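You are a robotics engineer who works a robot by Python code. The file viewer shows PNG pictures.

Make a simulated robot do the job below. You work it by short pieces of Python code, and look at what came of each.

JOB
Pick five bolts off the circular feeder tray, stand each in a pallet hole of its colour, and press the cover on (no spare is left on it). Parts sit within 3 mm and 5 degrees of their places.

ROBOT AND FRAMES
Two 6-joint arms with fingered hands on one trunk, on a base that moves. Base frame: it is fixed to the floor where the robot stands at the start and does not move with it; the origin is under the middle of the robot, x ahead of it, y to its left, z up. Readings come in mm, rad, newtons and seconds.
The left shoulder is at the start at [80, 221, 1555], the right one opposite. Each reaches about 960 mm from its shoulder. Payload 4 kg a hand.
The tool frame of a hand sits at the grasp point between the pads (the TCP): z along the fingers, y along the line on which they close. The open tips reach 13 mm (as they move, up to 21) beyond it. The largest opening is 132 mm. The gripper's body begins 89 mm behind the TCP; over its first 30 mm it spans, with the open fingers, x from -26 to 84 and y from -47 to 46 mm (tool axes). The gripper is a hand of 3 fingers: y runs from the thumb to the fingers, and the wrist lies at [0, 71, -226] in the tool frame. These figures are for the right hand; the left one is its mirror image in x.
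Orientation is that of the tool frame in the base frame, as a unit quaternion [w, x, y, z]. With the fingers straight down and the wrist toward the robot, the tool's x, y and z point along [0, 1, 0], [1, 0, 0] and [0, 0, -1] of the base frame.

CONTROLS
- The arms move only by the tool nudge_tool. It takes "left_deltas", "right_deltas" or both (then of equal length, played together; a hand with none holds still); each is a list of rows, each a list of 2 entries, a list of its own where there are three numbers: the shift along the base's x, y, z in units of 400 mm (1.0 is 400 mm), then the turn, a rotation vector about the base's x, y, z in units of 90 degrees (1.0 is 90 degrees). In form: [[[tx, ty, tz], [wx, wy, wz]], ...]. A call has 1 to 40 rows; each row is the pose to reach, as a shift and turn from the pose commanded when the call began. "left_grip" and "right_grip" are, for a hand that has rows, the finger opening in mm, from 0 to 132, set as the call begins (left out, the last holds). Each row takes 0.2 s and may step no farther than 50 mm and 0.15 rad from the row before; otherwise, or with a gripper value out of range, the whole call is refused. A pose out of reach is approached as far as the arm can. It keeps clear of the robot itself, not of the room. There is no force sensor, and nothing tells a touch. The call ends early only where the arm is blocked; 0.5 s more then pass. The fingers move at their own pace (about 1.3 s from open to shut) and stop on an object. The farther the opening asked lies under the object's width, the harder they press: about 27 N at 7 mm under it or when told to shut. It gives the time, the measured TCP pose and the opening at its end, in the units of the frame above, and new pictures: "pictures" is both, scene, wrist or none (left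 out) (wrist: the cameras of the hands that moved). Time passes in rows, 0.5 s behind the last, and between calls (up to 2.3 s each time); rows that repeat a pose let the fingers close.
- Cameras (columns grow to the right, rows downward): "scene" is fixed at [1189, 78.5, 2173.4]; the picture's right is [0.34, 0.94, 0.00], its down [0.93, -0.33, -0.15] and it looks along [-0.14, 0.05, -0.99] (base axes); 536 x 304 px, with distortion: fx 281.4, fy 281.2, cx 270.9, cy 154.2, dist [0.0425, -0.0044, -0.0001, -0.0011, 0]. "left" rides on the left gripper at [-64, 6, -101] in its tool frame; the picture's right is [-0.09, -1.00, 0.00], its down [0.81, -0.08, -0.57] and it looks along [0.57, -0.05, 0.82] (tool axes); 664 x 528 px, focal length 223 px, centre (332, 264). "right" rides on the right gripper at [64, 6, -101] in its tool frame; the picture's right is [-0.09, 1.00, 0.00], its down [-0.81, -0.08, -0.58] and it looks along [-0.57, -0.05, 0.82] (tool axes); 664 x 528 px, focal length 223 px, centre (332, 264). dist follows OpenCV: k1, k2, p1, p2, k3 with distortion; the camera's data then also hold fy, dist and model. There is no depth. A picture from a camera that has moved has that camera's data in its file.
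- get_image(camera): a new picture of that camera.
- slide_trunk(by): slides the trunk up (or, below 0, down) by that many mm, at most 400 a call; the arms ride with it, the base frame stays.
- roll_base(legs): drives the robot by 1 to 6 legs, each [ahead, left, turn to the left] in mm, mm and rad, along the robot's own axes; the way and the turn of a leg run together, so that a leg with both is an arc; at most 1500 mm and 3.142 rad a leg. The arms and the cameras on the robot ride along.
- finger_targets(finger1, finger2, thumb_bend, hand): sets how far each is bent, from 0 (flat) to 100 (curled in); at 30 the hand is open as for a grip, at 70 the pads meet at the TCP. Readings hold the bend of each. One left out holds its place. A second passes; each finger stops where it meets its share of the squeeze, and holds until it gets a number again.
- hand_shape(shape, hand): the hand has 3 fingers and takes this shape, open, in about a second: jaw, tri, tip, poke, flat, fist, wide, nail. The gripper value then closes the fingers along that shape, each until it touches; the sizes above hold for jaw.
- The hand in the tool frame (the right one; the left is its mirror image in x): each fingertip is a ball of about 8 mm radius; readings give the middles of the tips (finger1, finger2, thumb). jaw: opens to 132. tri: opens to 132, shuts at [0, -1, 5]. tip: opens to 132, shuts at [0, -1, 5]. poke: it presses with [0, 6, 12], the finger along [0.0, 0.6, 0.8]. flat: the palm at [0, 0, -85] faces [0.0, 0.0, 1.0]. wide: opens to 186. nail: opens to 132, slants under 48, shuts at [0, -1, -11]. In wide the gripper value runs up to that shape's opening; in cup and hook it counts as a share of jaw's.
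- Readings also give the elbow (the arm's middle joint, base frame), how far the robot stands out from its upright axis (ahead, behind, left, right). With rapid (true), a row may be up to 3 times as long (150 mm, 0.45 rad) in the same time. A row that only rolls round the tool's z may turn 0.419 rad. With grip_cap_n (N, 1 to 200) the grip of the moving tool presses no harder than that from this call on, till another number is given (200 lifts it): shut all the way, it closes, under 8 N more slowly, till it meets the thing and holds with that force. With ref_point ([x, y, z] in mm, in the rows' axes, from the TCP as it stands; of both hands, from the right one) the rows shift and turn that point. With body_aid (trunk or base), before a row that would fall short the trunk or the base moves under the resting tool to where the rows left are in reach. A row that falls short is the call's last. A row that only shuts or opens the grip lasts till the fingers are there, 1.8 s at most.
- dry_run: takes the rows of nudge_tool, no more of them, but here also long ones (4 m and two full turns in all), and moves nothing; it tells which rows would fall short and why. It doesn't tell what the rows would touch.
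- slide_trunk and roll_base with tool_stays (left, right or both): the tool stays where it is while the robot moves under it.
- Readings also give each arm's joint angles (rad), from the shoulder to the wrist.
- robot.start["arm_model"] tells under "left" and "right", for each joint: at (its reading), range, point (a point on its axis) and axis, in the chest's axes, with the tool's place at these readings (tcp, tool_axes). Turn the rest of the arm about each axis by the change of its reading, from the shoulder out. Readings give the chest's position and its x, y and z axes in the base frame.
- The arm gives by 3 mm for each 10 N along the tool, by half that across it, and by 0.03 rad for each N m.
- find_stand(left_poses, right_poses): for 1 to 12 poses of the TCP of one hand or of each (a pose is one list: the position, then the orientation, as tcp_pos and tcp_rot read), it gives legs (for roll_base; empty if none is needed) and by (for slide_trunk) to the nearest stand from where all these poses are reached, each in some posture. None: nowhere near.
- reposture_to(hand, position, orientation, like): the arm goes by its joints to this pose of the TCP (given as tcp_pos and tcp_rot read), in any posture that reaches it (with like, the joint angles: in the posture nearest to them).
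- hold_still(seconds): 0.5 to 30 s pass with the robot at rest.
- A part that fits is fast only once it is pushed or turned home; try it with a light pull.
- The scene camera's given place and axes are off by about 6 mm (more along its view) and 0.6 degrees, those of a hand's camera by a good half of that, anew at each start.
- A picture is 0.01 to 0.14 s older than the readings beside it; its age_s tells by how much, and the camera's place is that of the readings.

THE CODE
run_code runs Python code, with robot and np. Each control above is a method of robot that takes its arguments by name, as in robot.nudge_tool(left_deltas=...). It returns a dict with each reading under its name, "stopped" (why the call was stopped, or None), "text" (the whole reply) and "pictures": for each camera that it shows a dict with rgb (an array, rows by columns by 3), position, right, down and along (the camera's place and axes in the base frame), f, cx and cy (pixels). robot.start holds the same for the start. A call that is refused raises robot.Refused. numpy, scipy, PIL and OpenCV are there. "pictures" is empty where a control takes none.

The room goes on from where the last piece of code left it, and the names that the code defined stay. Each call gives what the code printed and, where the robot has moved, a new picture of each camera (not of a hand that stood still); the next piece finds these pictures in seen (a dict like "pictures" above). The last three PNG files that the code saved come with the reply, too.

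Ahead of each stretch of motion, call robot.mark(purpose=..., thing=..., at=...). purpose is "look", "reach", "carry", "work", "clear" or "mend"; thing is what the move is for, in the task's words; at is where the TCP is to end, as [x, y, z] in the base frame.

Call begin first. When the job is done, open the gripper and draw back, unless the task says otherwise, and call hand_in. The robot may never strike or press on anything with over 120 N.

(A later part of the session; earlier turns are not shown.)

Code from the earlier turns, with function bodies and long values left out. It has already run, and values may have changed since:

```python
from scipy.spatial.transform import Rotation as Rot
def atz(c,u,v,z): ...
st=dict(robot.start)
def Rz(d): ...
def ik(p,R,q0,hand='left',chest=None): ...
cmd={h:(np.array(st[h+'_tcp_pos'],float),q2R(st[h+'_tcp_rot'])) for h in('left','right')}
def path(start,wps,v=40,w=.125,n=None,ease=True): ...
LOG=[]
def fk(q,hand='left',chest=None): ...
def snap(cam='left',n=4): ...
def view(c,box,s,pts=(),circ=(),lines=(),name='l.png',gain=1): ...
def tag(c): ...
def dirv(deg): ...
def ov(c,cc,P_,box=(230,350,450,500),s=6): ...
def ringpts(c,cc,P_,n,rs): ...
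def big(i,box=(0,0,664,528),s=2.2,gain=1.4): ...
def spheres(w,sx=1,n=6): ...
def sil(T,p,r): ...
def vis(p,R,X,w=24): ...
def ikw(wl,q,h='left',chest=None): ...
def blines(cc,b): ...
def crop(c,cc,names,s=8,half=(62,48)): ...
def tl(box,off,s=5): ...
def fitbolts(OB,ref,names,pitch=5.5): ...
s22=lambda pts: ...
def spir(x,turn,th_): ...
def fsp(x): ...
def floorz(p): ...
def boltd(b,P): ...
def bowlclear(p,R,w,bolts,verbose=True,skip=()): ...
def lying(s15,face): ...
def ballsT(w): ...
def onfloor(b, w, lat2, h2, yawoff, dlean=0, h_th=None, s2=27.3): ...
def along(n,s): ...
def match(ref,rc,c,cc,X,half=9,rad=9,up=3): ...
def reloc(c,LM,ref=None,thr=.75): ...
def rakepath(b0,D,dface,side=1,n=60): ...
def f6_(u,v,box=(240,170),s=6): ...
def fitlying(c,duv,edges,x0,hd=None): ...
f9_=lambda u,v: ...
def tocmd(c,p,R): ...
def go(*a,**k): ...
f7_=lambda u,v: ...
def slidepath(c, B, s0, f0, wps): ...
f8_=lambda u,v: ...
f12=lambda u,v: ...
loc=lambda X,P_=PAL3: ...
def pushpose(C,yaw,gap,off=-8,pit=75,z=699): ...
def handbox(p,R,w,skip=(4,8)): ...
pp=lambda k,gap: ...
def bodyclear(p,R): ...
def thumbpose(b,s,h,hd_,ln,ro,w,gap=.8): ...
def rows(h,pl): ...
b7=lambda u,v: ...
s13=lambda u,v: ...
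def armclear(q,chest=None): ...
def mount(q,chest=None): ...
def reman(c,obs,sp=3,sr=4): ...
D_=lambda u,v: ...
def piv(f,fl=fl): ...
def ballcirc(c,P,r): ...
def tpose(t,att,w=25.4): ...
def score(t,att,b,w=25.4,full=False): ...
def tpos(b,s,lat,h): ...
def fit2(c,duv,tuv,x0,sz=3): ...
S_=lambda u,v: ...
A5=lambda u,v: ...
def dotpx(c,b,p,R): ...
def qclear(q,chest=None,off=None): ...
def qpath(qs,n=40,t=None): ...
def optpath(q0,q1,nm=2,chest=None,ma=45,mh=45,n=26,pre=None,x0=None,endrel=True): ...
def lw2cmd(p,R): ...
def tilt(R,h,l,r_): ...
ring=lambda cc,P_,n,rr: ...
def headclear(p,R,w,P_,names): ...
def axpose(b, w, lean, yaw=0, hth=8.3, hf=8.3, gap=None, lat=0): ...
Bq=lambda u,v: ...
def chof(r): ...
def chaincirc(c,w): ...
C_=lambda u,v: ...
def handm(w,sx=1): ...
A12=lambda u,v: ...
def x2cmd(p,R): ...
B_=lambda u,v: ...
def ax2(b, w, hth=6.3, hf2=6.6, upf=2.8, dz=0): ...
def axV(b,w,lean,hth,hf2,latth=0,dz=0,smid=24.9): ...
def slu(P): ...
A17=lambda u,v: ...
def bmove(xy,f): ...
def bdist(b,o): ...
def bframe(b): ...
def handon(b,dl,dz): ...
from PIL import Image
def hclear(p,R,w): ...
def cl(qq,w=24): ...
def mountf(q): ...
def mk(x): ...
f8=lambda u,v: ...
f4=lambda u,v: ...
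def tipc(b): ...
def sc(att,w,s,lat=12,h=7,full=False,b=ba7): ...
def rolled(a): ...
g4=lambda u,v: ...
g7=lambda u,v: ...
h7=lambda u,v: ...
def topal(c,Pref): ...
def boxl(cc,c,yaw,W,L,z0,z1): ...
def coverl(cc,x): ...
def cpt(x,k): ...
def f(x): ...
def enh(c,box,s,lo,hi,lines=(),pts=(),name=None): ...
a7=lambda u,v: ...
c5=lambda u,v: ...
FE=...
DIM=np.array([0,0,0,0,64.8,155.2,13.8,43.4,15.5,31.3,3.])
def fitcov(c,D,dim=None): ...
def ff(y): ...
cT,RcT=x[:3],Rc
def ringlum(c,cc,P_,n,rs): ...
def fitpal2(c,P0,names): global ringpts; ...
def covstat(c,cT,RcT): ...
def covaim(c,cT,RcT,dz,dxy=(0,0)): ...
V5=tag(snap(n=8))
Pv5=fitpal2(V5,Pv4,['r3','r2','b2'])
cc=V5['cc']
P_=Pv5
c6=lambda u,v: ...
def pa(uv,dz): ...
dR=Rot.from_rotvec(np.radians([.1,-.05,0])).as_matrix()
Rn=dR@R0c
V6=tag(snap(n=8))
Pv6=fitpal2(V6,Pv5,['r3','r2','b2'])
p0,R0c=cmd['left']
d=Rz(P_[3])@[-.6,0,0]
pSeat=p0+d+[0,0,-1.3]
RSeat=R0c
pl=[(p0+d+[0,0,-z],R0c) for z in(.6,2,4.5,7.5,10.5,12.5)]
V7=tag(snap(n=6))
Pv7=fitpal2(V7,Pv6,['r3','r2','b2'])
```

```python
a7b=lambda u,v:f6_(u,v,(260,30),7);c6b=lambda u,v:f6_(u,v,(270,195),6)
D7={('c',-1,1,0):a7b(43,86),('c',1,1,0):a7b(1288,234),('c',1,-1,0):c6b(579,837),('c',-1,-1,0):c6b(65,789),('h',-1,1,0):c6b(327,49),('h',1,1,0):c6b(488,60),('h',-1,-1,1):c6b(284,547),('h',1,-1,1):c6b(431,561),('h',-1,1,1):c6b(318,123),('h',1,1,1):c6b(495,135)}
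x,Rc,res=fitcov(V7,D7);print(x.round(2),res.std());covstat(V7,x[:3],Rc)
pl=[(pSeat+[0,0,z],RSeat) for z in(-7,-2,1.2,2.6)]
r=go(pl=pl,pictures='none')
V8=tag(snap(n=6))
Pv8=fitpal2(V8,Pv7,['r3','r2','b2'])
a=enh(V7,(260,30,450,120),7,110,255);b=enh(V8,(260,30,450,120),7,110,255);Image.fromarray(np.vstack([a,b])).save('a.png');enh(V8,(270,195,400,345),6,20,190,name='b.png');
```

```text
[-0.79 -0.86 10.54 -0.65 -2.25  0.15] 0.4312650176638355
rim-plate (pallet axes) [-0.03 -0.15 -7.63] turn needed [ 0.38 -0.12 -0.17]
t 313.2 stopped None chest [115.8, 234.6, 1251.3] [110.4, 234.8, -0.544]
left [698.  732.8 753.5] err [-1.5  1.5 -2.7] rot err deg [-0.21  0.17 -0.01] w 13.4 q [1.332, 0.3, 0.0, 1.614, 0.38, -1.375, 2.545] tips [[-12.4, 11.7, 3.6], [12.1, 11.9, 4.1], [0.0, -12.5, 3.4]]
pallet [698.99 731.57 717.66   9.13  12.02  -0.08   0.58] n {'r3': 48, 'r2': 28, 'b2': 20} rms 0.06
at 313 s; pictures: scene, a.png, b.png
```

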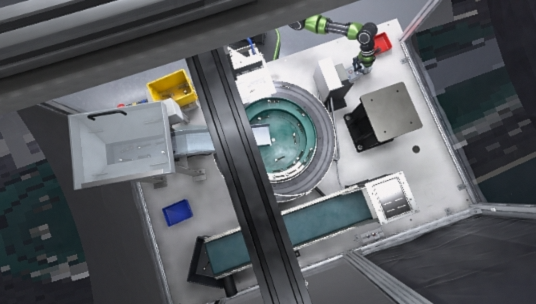

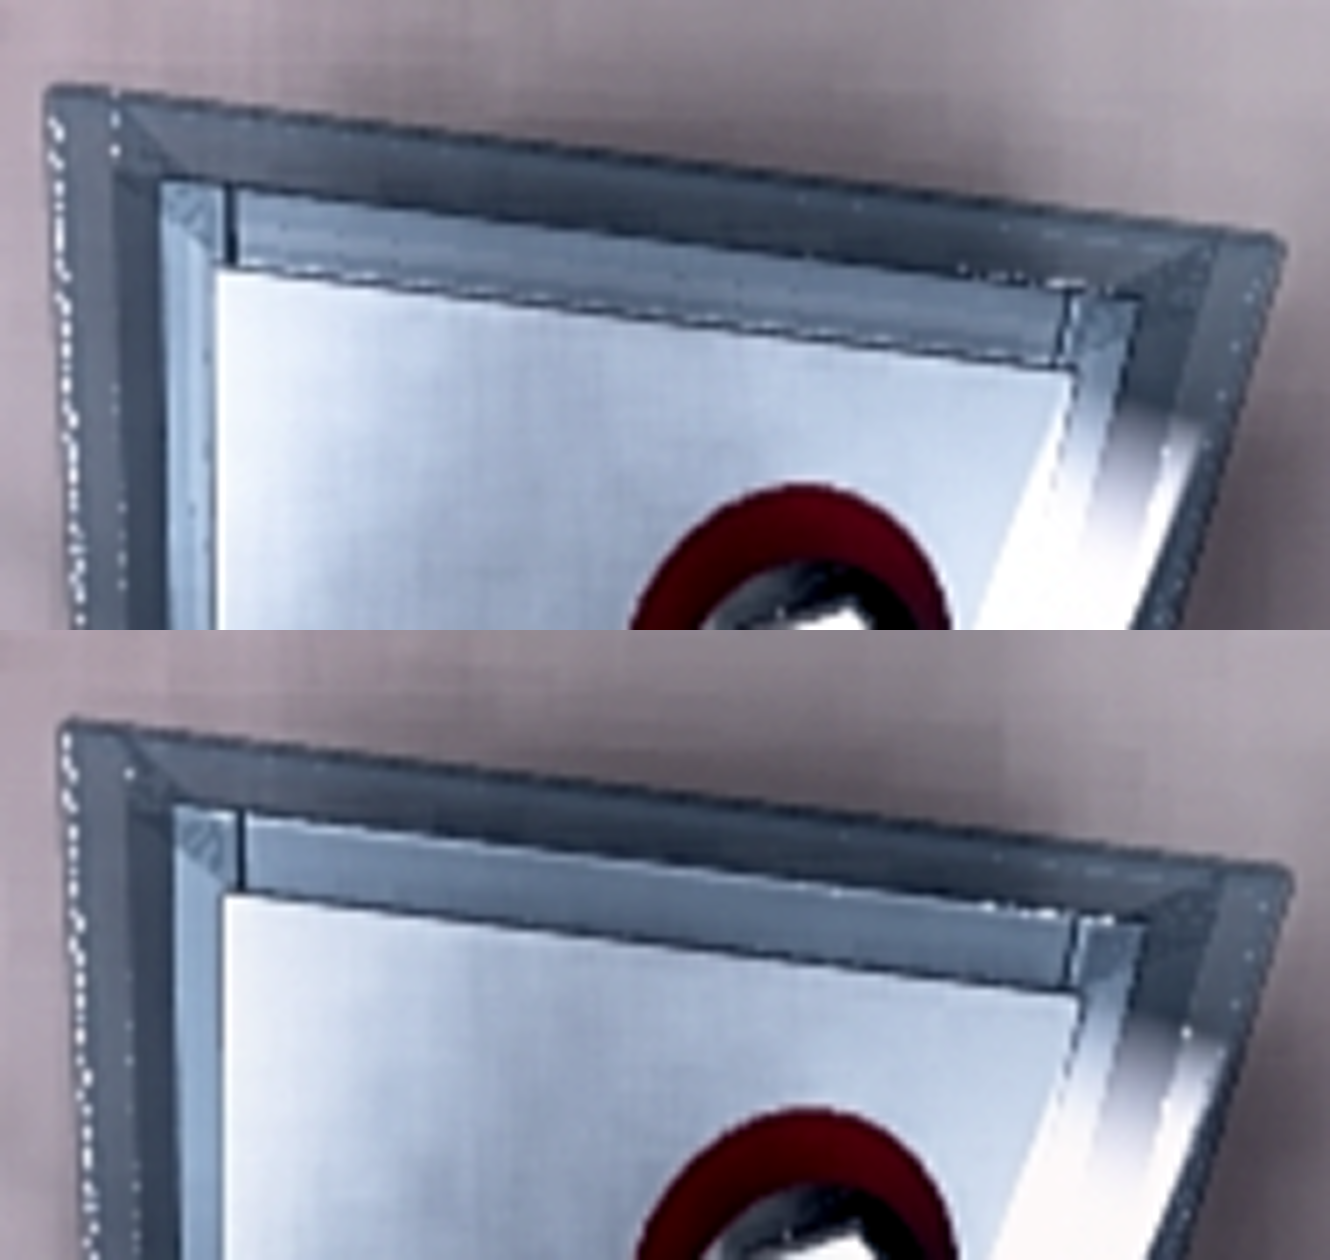

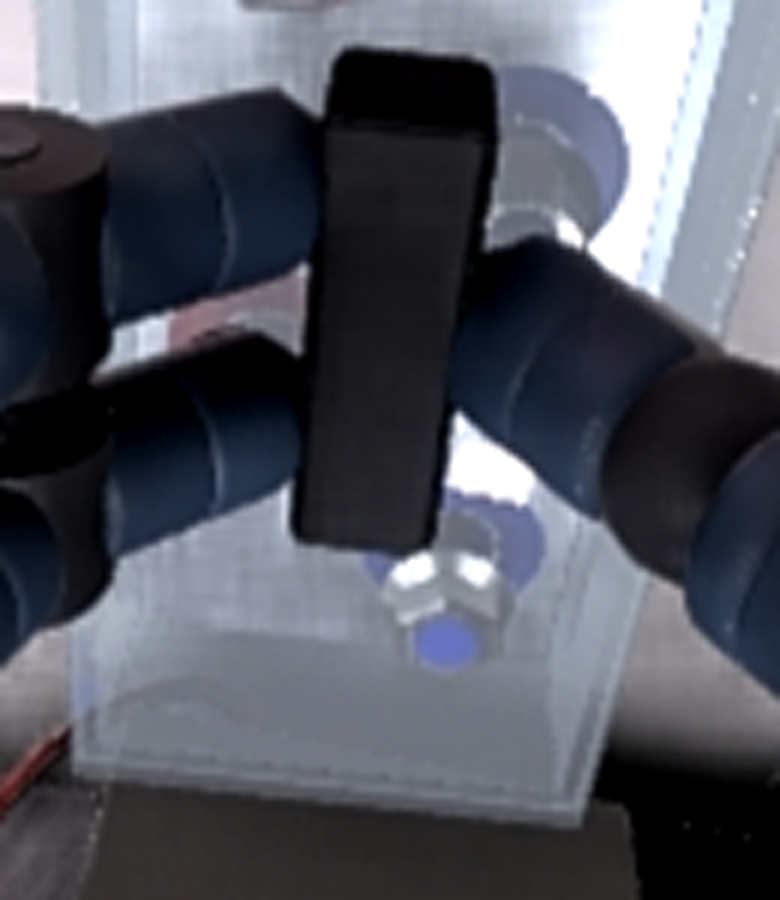

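```python
D8={('c',-1,1,0):a7b(58,87),('c',1,1,0):a7b(1298,236),('c',1,-1,0):c6b(583,829),('c',-1,-1,0):c6b(72,779),('h',-1,1,0):c6b(334,46),('h',1,1,0):c6b(493,58),('h',-1,-1,1):c6b(290,541),('h',1,-1,1):c6b(436,554),('h',-1,1,1):c6b(325,120),('h',1,1,1):c6b(498,132)}
x,Rc,res=fitcov(V8,D8);print(x.round(2),res.std());covstat(V8,x[:3],Rc)
# camera height over the plate, from the rings, in each picture
for n,c in(('V5',V5),('V6',V6),('V7',V7),('V8',V8)): print(n,(Rz(-c['pal'][3])@(c['pw']-c['pal'][:3])).round(2),c['tcp'].round(1))
print([ (l.get('time_s'),l['left_tcp_pos'],l['left_joint angles']) for l in LOG[-4:]])
print(pSeat)
```

```text
[-0.83 -1.43 11.43 -0.26 -2.61  0.12] 0.4579659799802222
rim-plate (pallet axes) [ 0.12 -0.33 -7.29] turn needed [ 0.3  -0.29 -0.07]
V5 [-2.19 -1.06 47.17] [697.6 731.  764.9]
V6 [-0.39 -0.2  36.39] [698.8 732.5 754.3]
V7 [-0.67 -0.47 34.33] [698.  732.  751.6]
V8 [-0.86 -0.68 35.58] [698.3 730.8 753.2]
[(309.1, [697.9, 731.4, 765.2], [1.332, 0.305, 0.0, 1.637, 0.379, -1.405, 2.557]), (310.7, [698.6, 733.1, 754.7], [1.332, 0.304, 0.0, 1.609, 0.38, -1.375, 2.545]), (312.1, [698.0, 732.1, 752.6], [1.33, 0.297, 0.0, 1.604, 0.382, -1.354, 2.538]), (313.2, [698.0, 732.8, 753.5], [1.332, 0.3, 0.0, 1.614, 0.38, -1.375, 2.545])]
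[699.47 731.34 753.58]
at 313 s; pictures: none, as the robot has not moved
```

```python
p0,R0c=cmd['left']
robot.mark(purpose='clear',thing='cover',at=[float(x) for x in p0+[0,0,45]])
pl=[(p0+[0,0,z],R0c) for z in(-1.2,-.8,2,9,21,35,45)]
r=go(pl=pl,left_grip=36,grip_cap_n=200,pictures='none')
V9=tag(snap(n=6))
Pv9=fitpal2(V9,Pv8,['r3','r2','b2']);cc=V9['cc']
xc=np.r_[Pv9[0],Pv9[1],Pv9[3],Pv9[2]-7.6+DIM[9],DIM[4:]]
view(V9,(255,40,435,320),4,name='a.png')
view(V9,(255,40,435,320),4,lines=coverl(cc,xc),name='b.png');
```

```text
t 315.1 stopped None chest [115.3, 234.6, 1251.5] [110.4, 234.8, -0.544]
left [698.2 732.2 800.1] err [-1.3  0.9 -1.1] rot err deg [-0.04  0.18 -0.01] w 36.4 q [1.332, 0.337, 0.0, 1.698, 0.374, -1.487, 2.59] tips [[-11.8, 25.8, 5.4], [12.7, 26.5, 5.1], [-0.6, -26.9, 4.3]]
pallet [698.48 732.98 717.81   9.04  12.03  -0.12   0.04] n {'r3': 54, 'r2': 34, 'b2': 26} rms 0.07
at 315 s; pictures: scene, left, a.png, b.png
```

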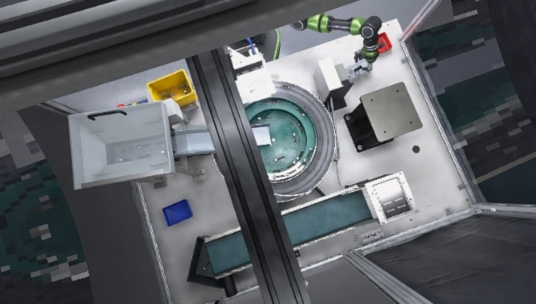

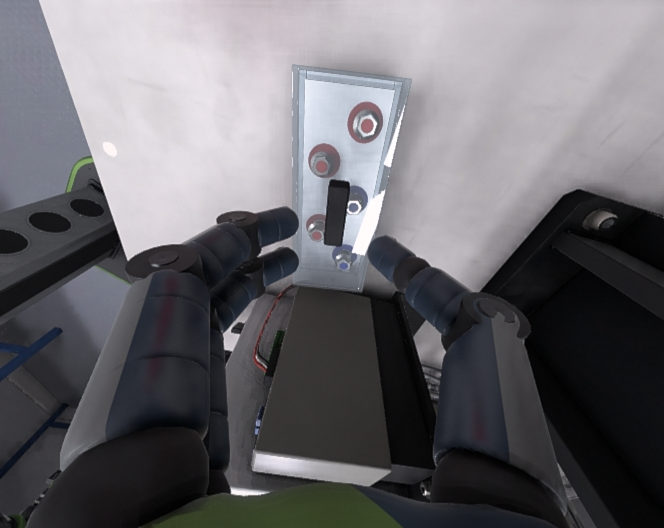

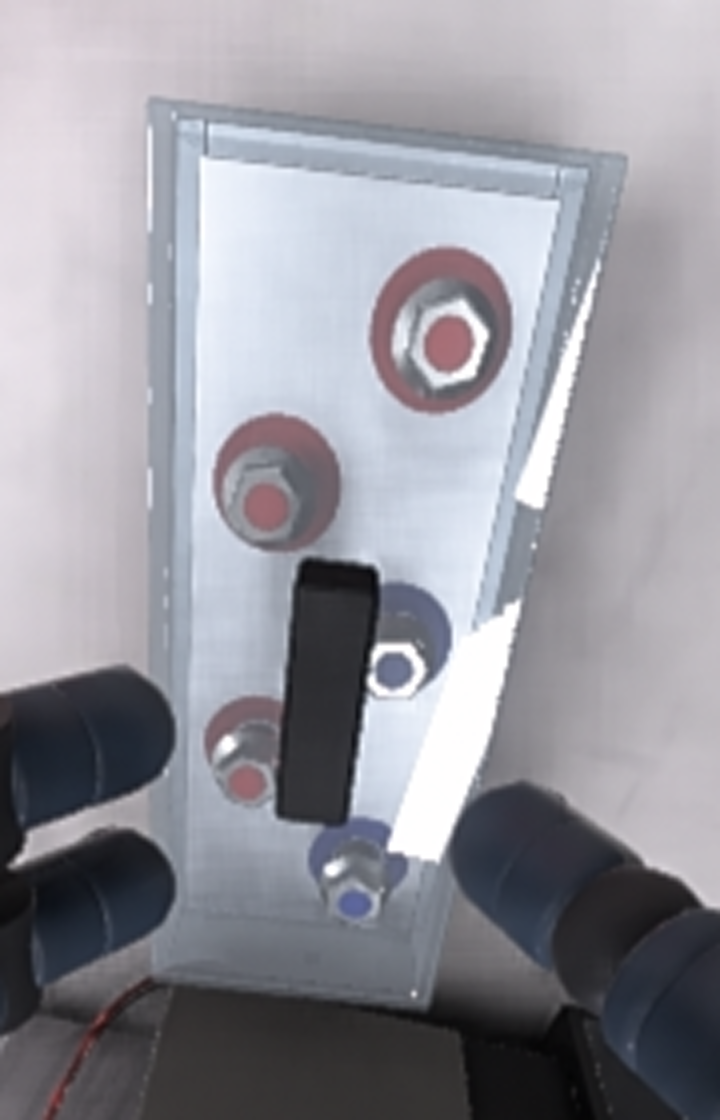

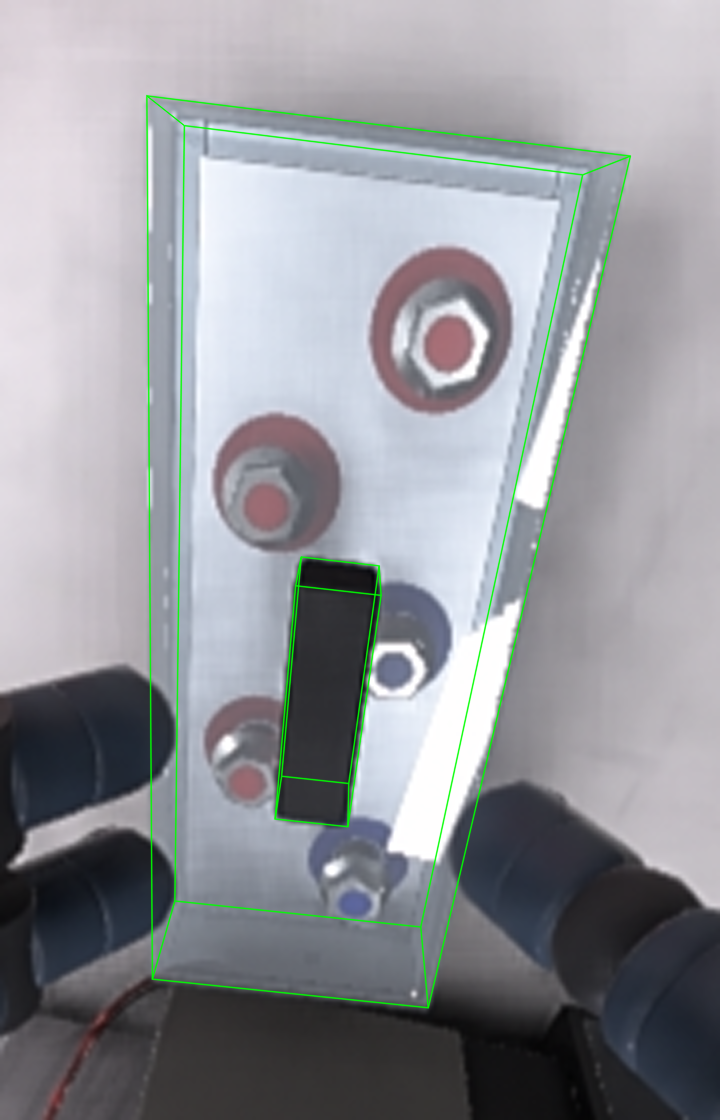

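```python
q=np.array(st['left_joint angles']);FKO=V9['pw']-fk(q)[0];p0,R0c=cmd['left']
pE=p0+[-60,10,85]
pl=path(cmd['left'],[(p0+[-12,2,35],R0c),(pE,R0c)],v=22)
ok=True;qq=q
for p,R in pl:
    qq,e=ik(p-FKO,R,qq);c_=qclear(qq);print(p.round(0),qq.round(2),round(e,1),round(c_[0]),c_[1],round(c_[2]),c_[3]);ok&=e<1 and c_[0]>30 and c_[2]>30
t=robot.dry_run(left_deltas=rows('left',pl))['text'];print(t[:80])
if ok and t.startswith('every row'):
    robot.mark(purpose='clear',thing='cover',at=[float(x) for x in pE])
    r=go(pl=pl,left_grip=100,pictures='none')
V10=tag(snap(n=6));sE=snap('scene',6)
Image.fromarray(V10['rgb']).resize((1328,1056),Image.LANCZOS).save('a.png')
s0=robot.start['pictures']['scene']['rgb'] if robot.start.get('pictures') else None
if s0 is not None: Image.fromarray(np.vstack([s0,sE['rgb']])).resize((1340,1520),Image.LANCZOS).save('b.png')
```

```text
[698. 732. 809.] [ 1.33  0.34  0.    1.72  0.37 -1.51  2.6 ] 0.0 92 0 74 10
[692. 733. 825.] [ 1.34  0.35  0.    1.75  0.37 -1.56  2.61] 0.0 100 0 75 10
[684. 734. 842.] [ 1.35  0.36  0.    1.8   0.38 -1.61  2.62] 0.0 109 0 76 10
[672. 736. 858.] [ 1.37  0.37  0.    1.84  0.39 -1.66  2.62] 0.0 118 0 78 10
[658. 738. 873.] [ 1.4   0.37  0.    1.89  0.41 -1.72  2.62] 0.0 128 0 83 10
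[646. 740. 882.] [ 1.42  0.37  0.    1.92  0.42 -1.75  2.62] 0.0 136 0 88 10
[639. 741. 886.] [ 1.44  0.37  0.    1.94  0.43 -1.77  2.62] 0.0 140 0 91 10
every row is in reach
left fingertips at the last pose, as now bent (base frame)
t 316.9 stopped None chest [115.3, 236.5, 1251.5] [110.4, 234.8, -0.544]
left [638.5 741.7 883.8] err [-1.   0.4 -2.4] rot err deg [ 0.13  0.03 -0.02] w 101.1 q [1.442, 0.365, 0.0, 1.932, 0.438, -1.765, 2.608] tips [[-12.4, 58.1, 6.1], [11.4, 57.5, 4.7], [0.7, -58.6, 3.8]]
at 317 s; pictures: scene, left, a.png, b.png
```

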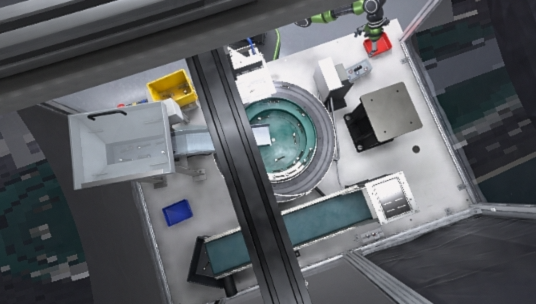

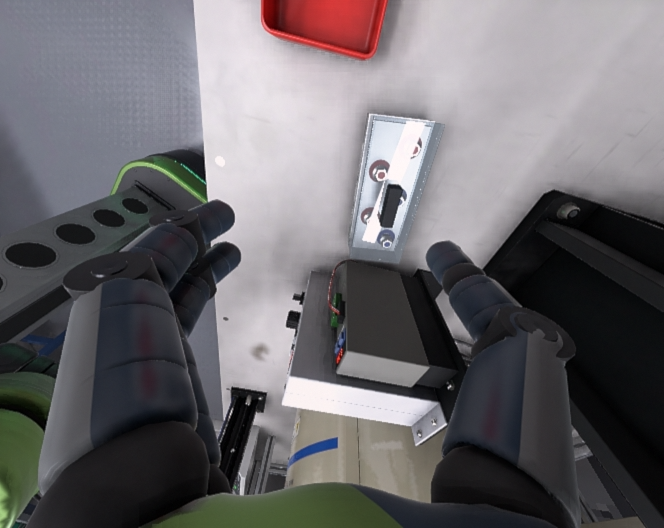

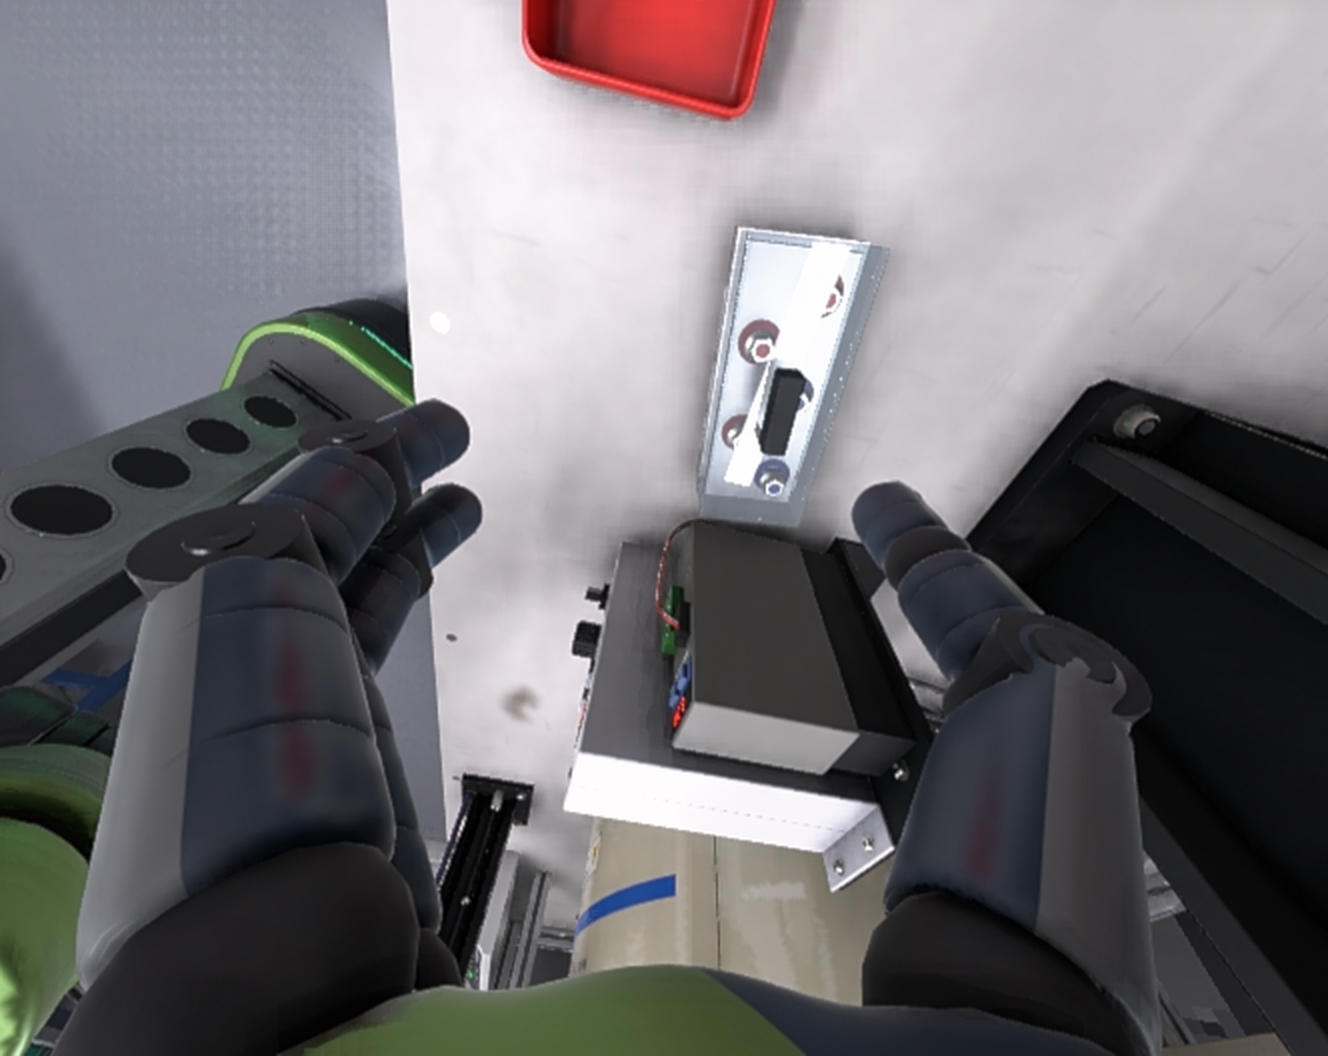

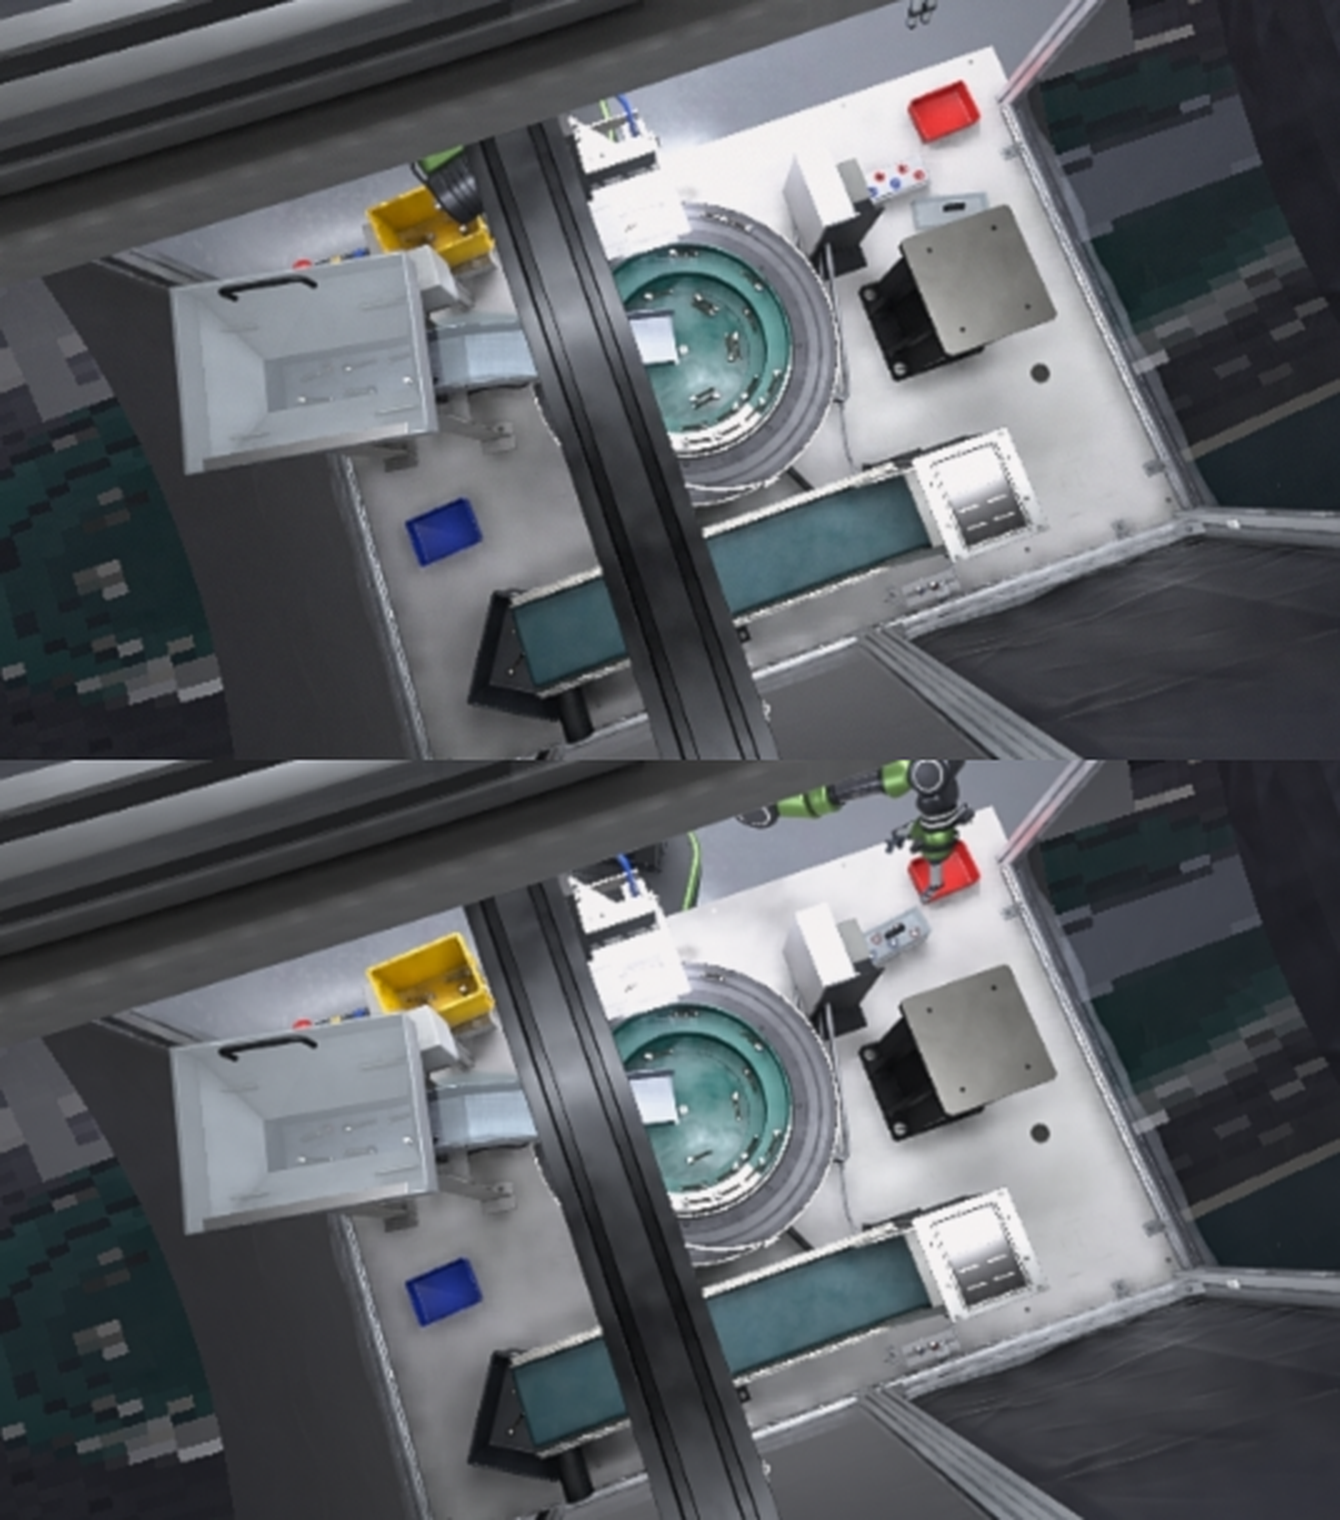

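Request:
hand_in()

```text
Handed in.
```

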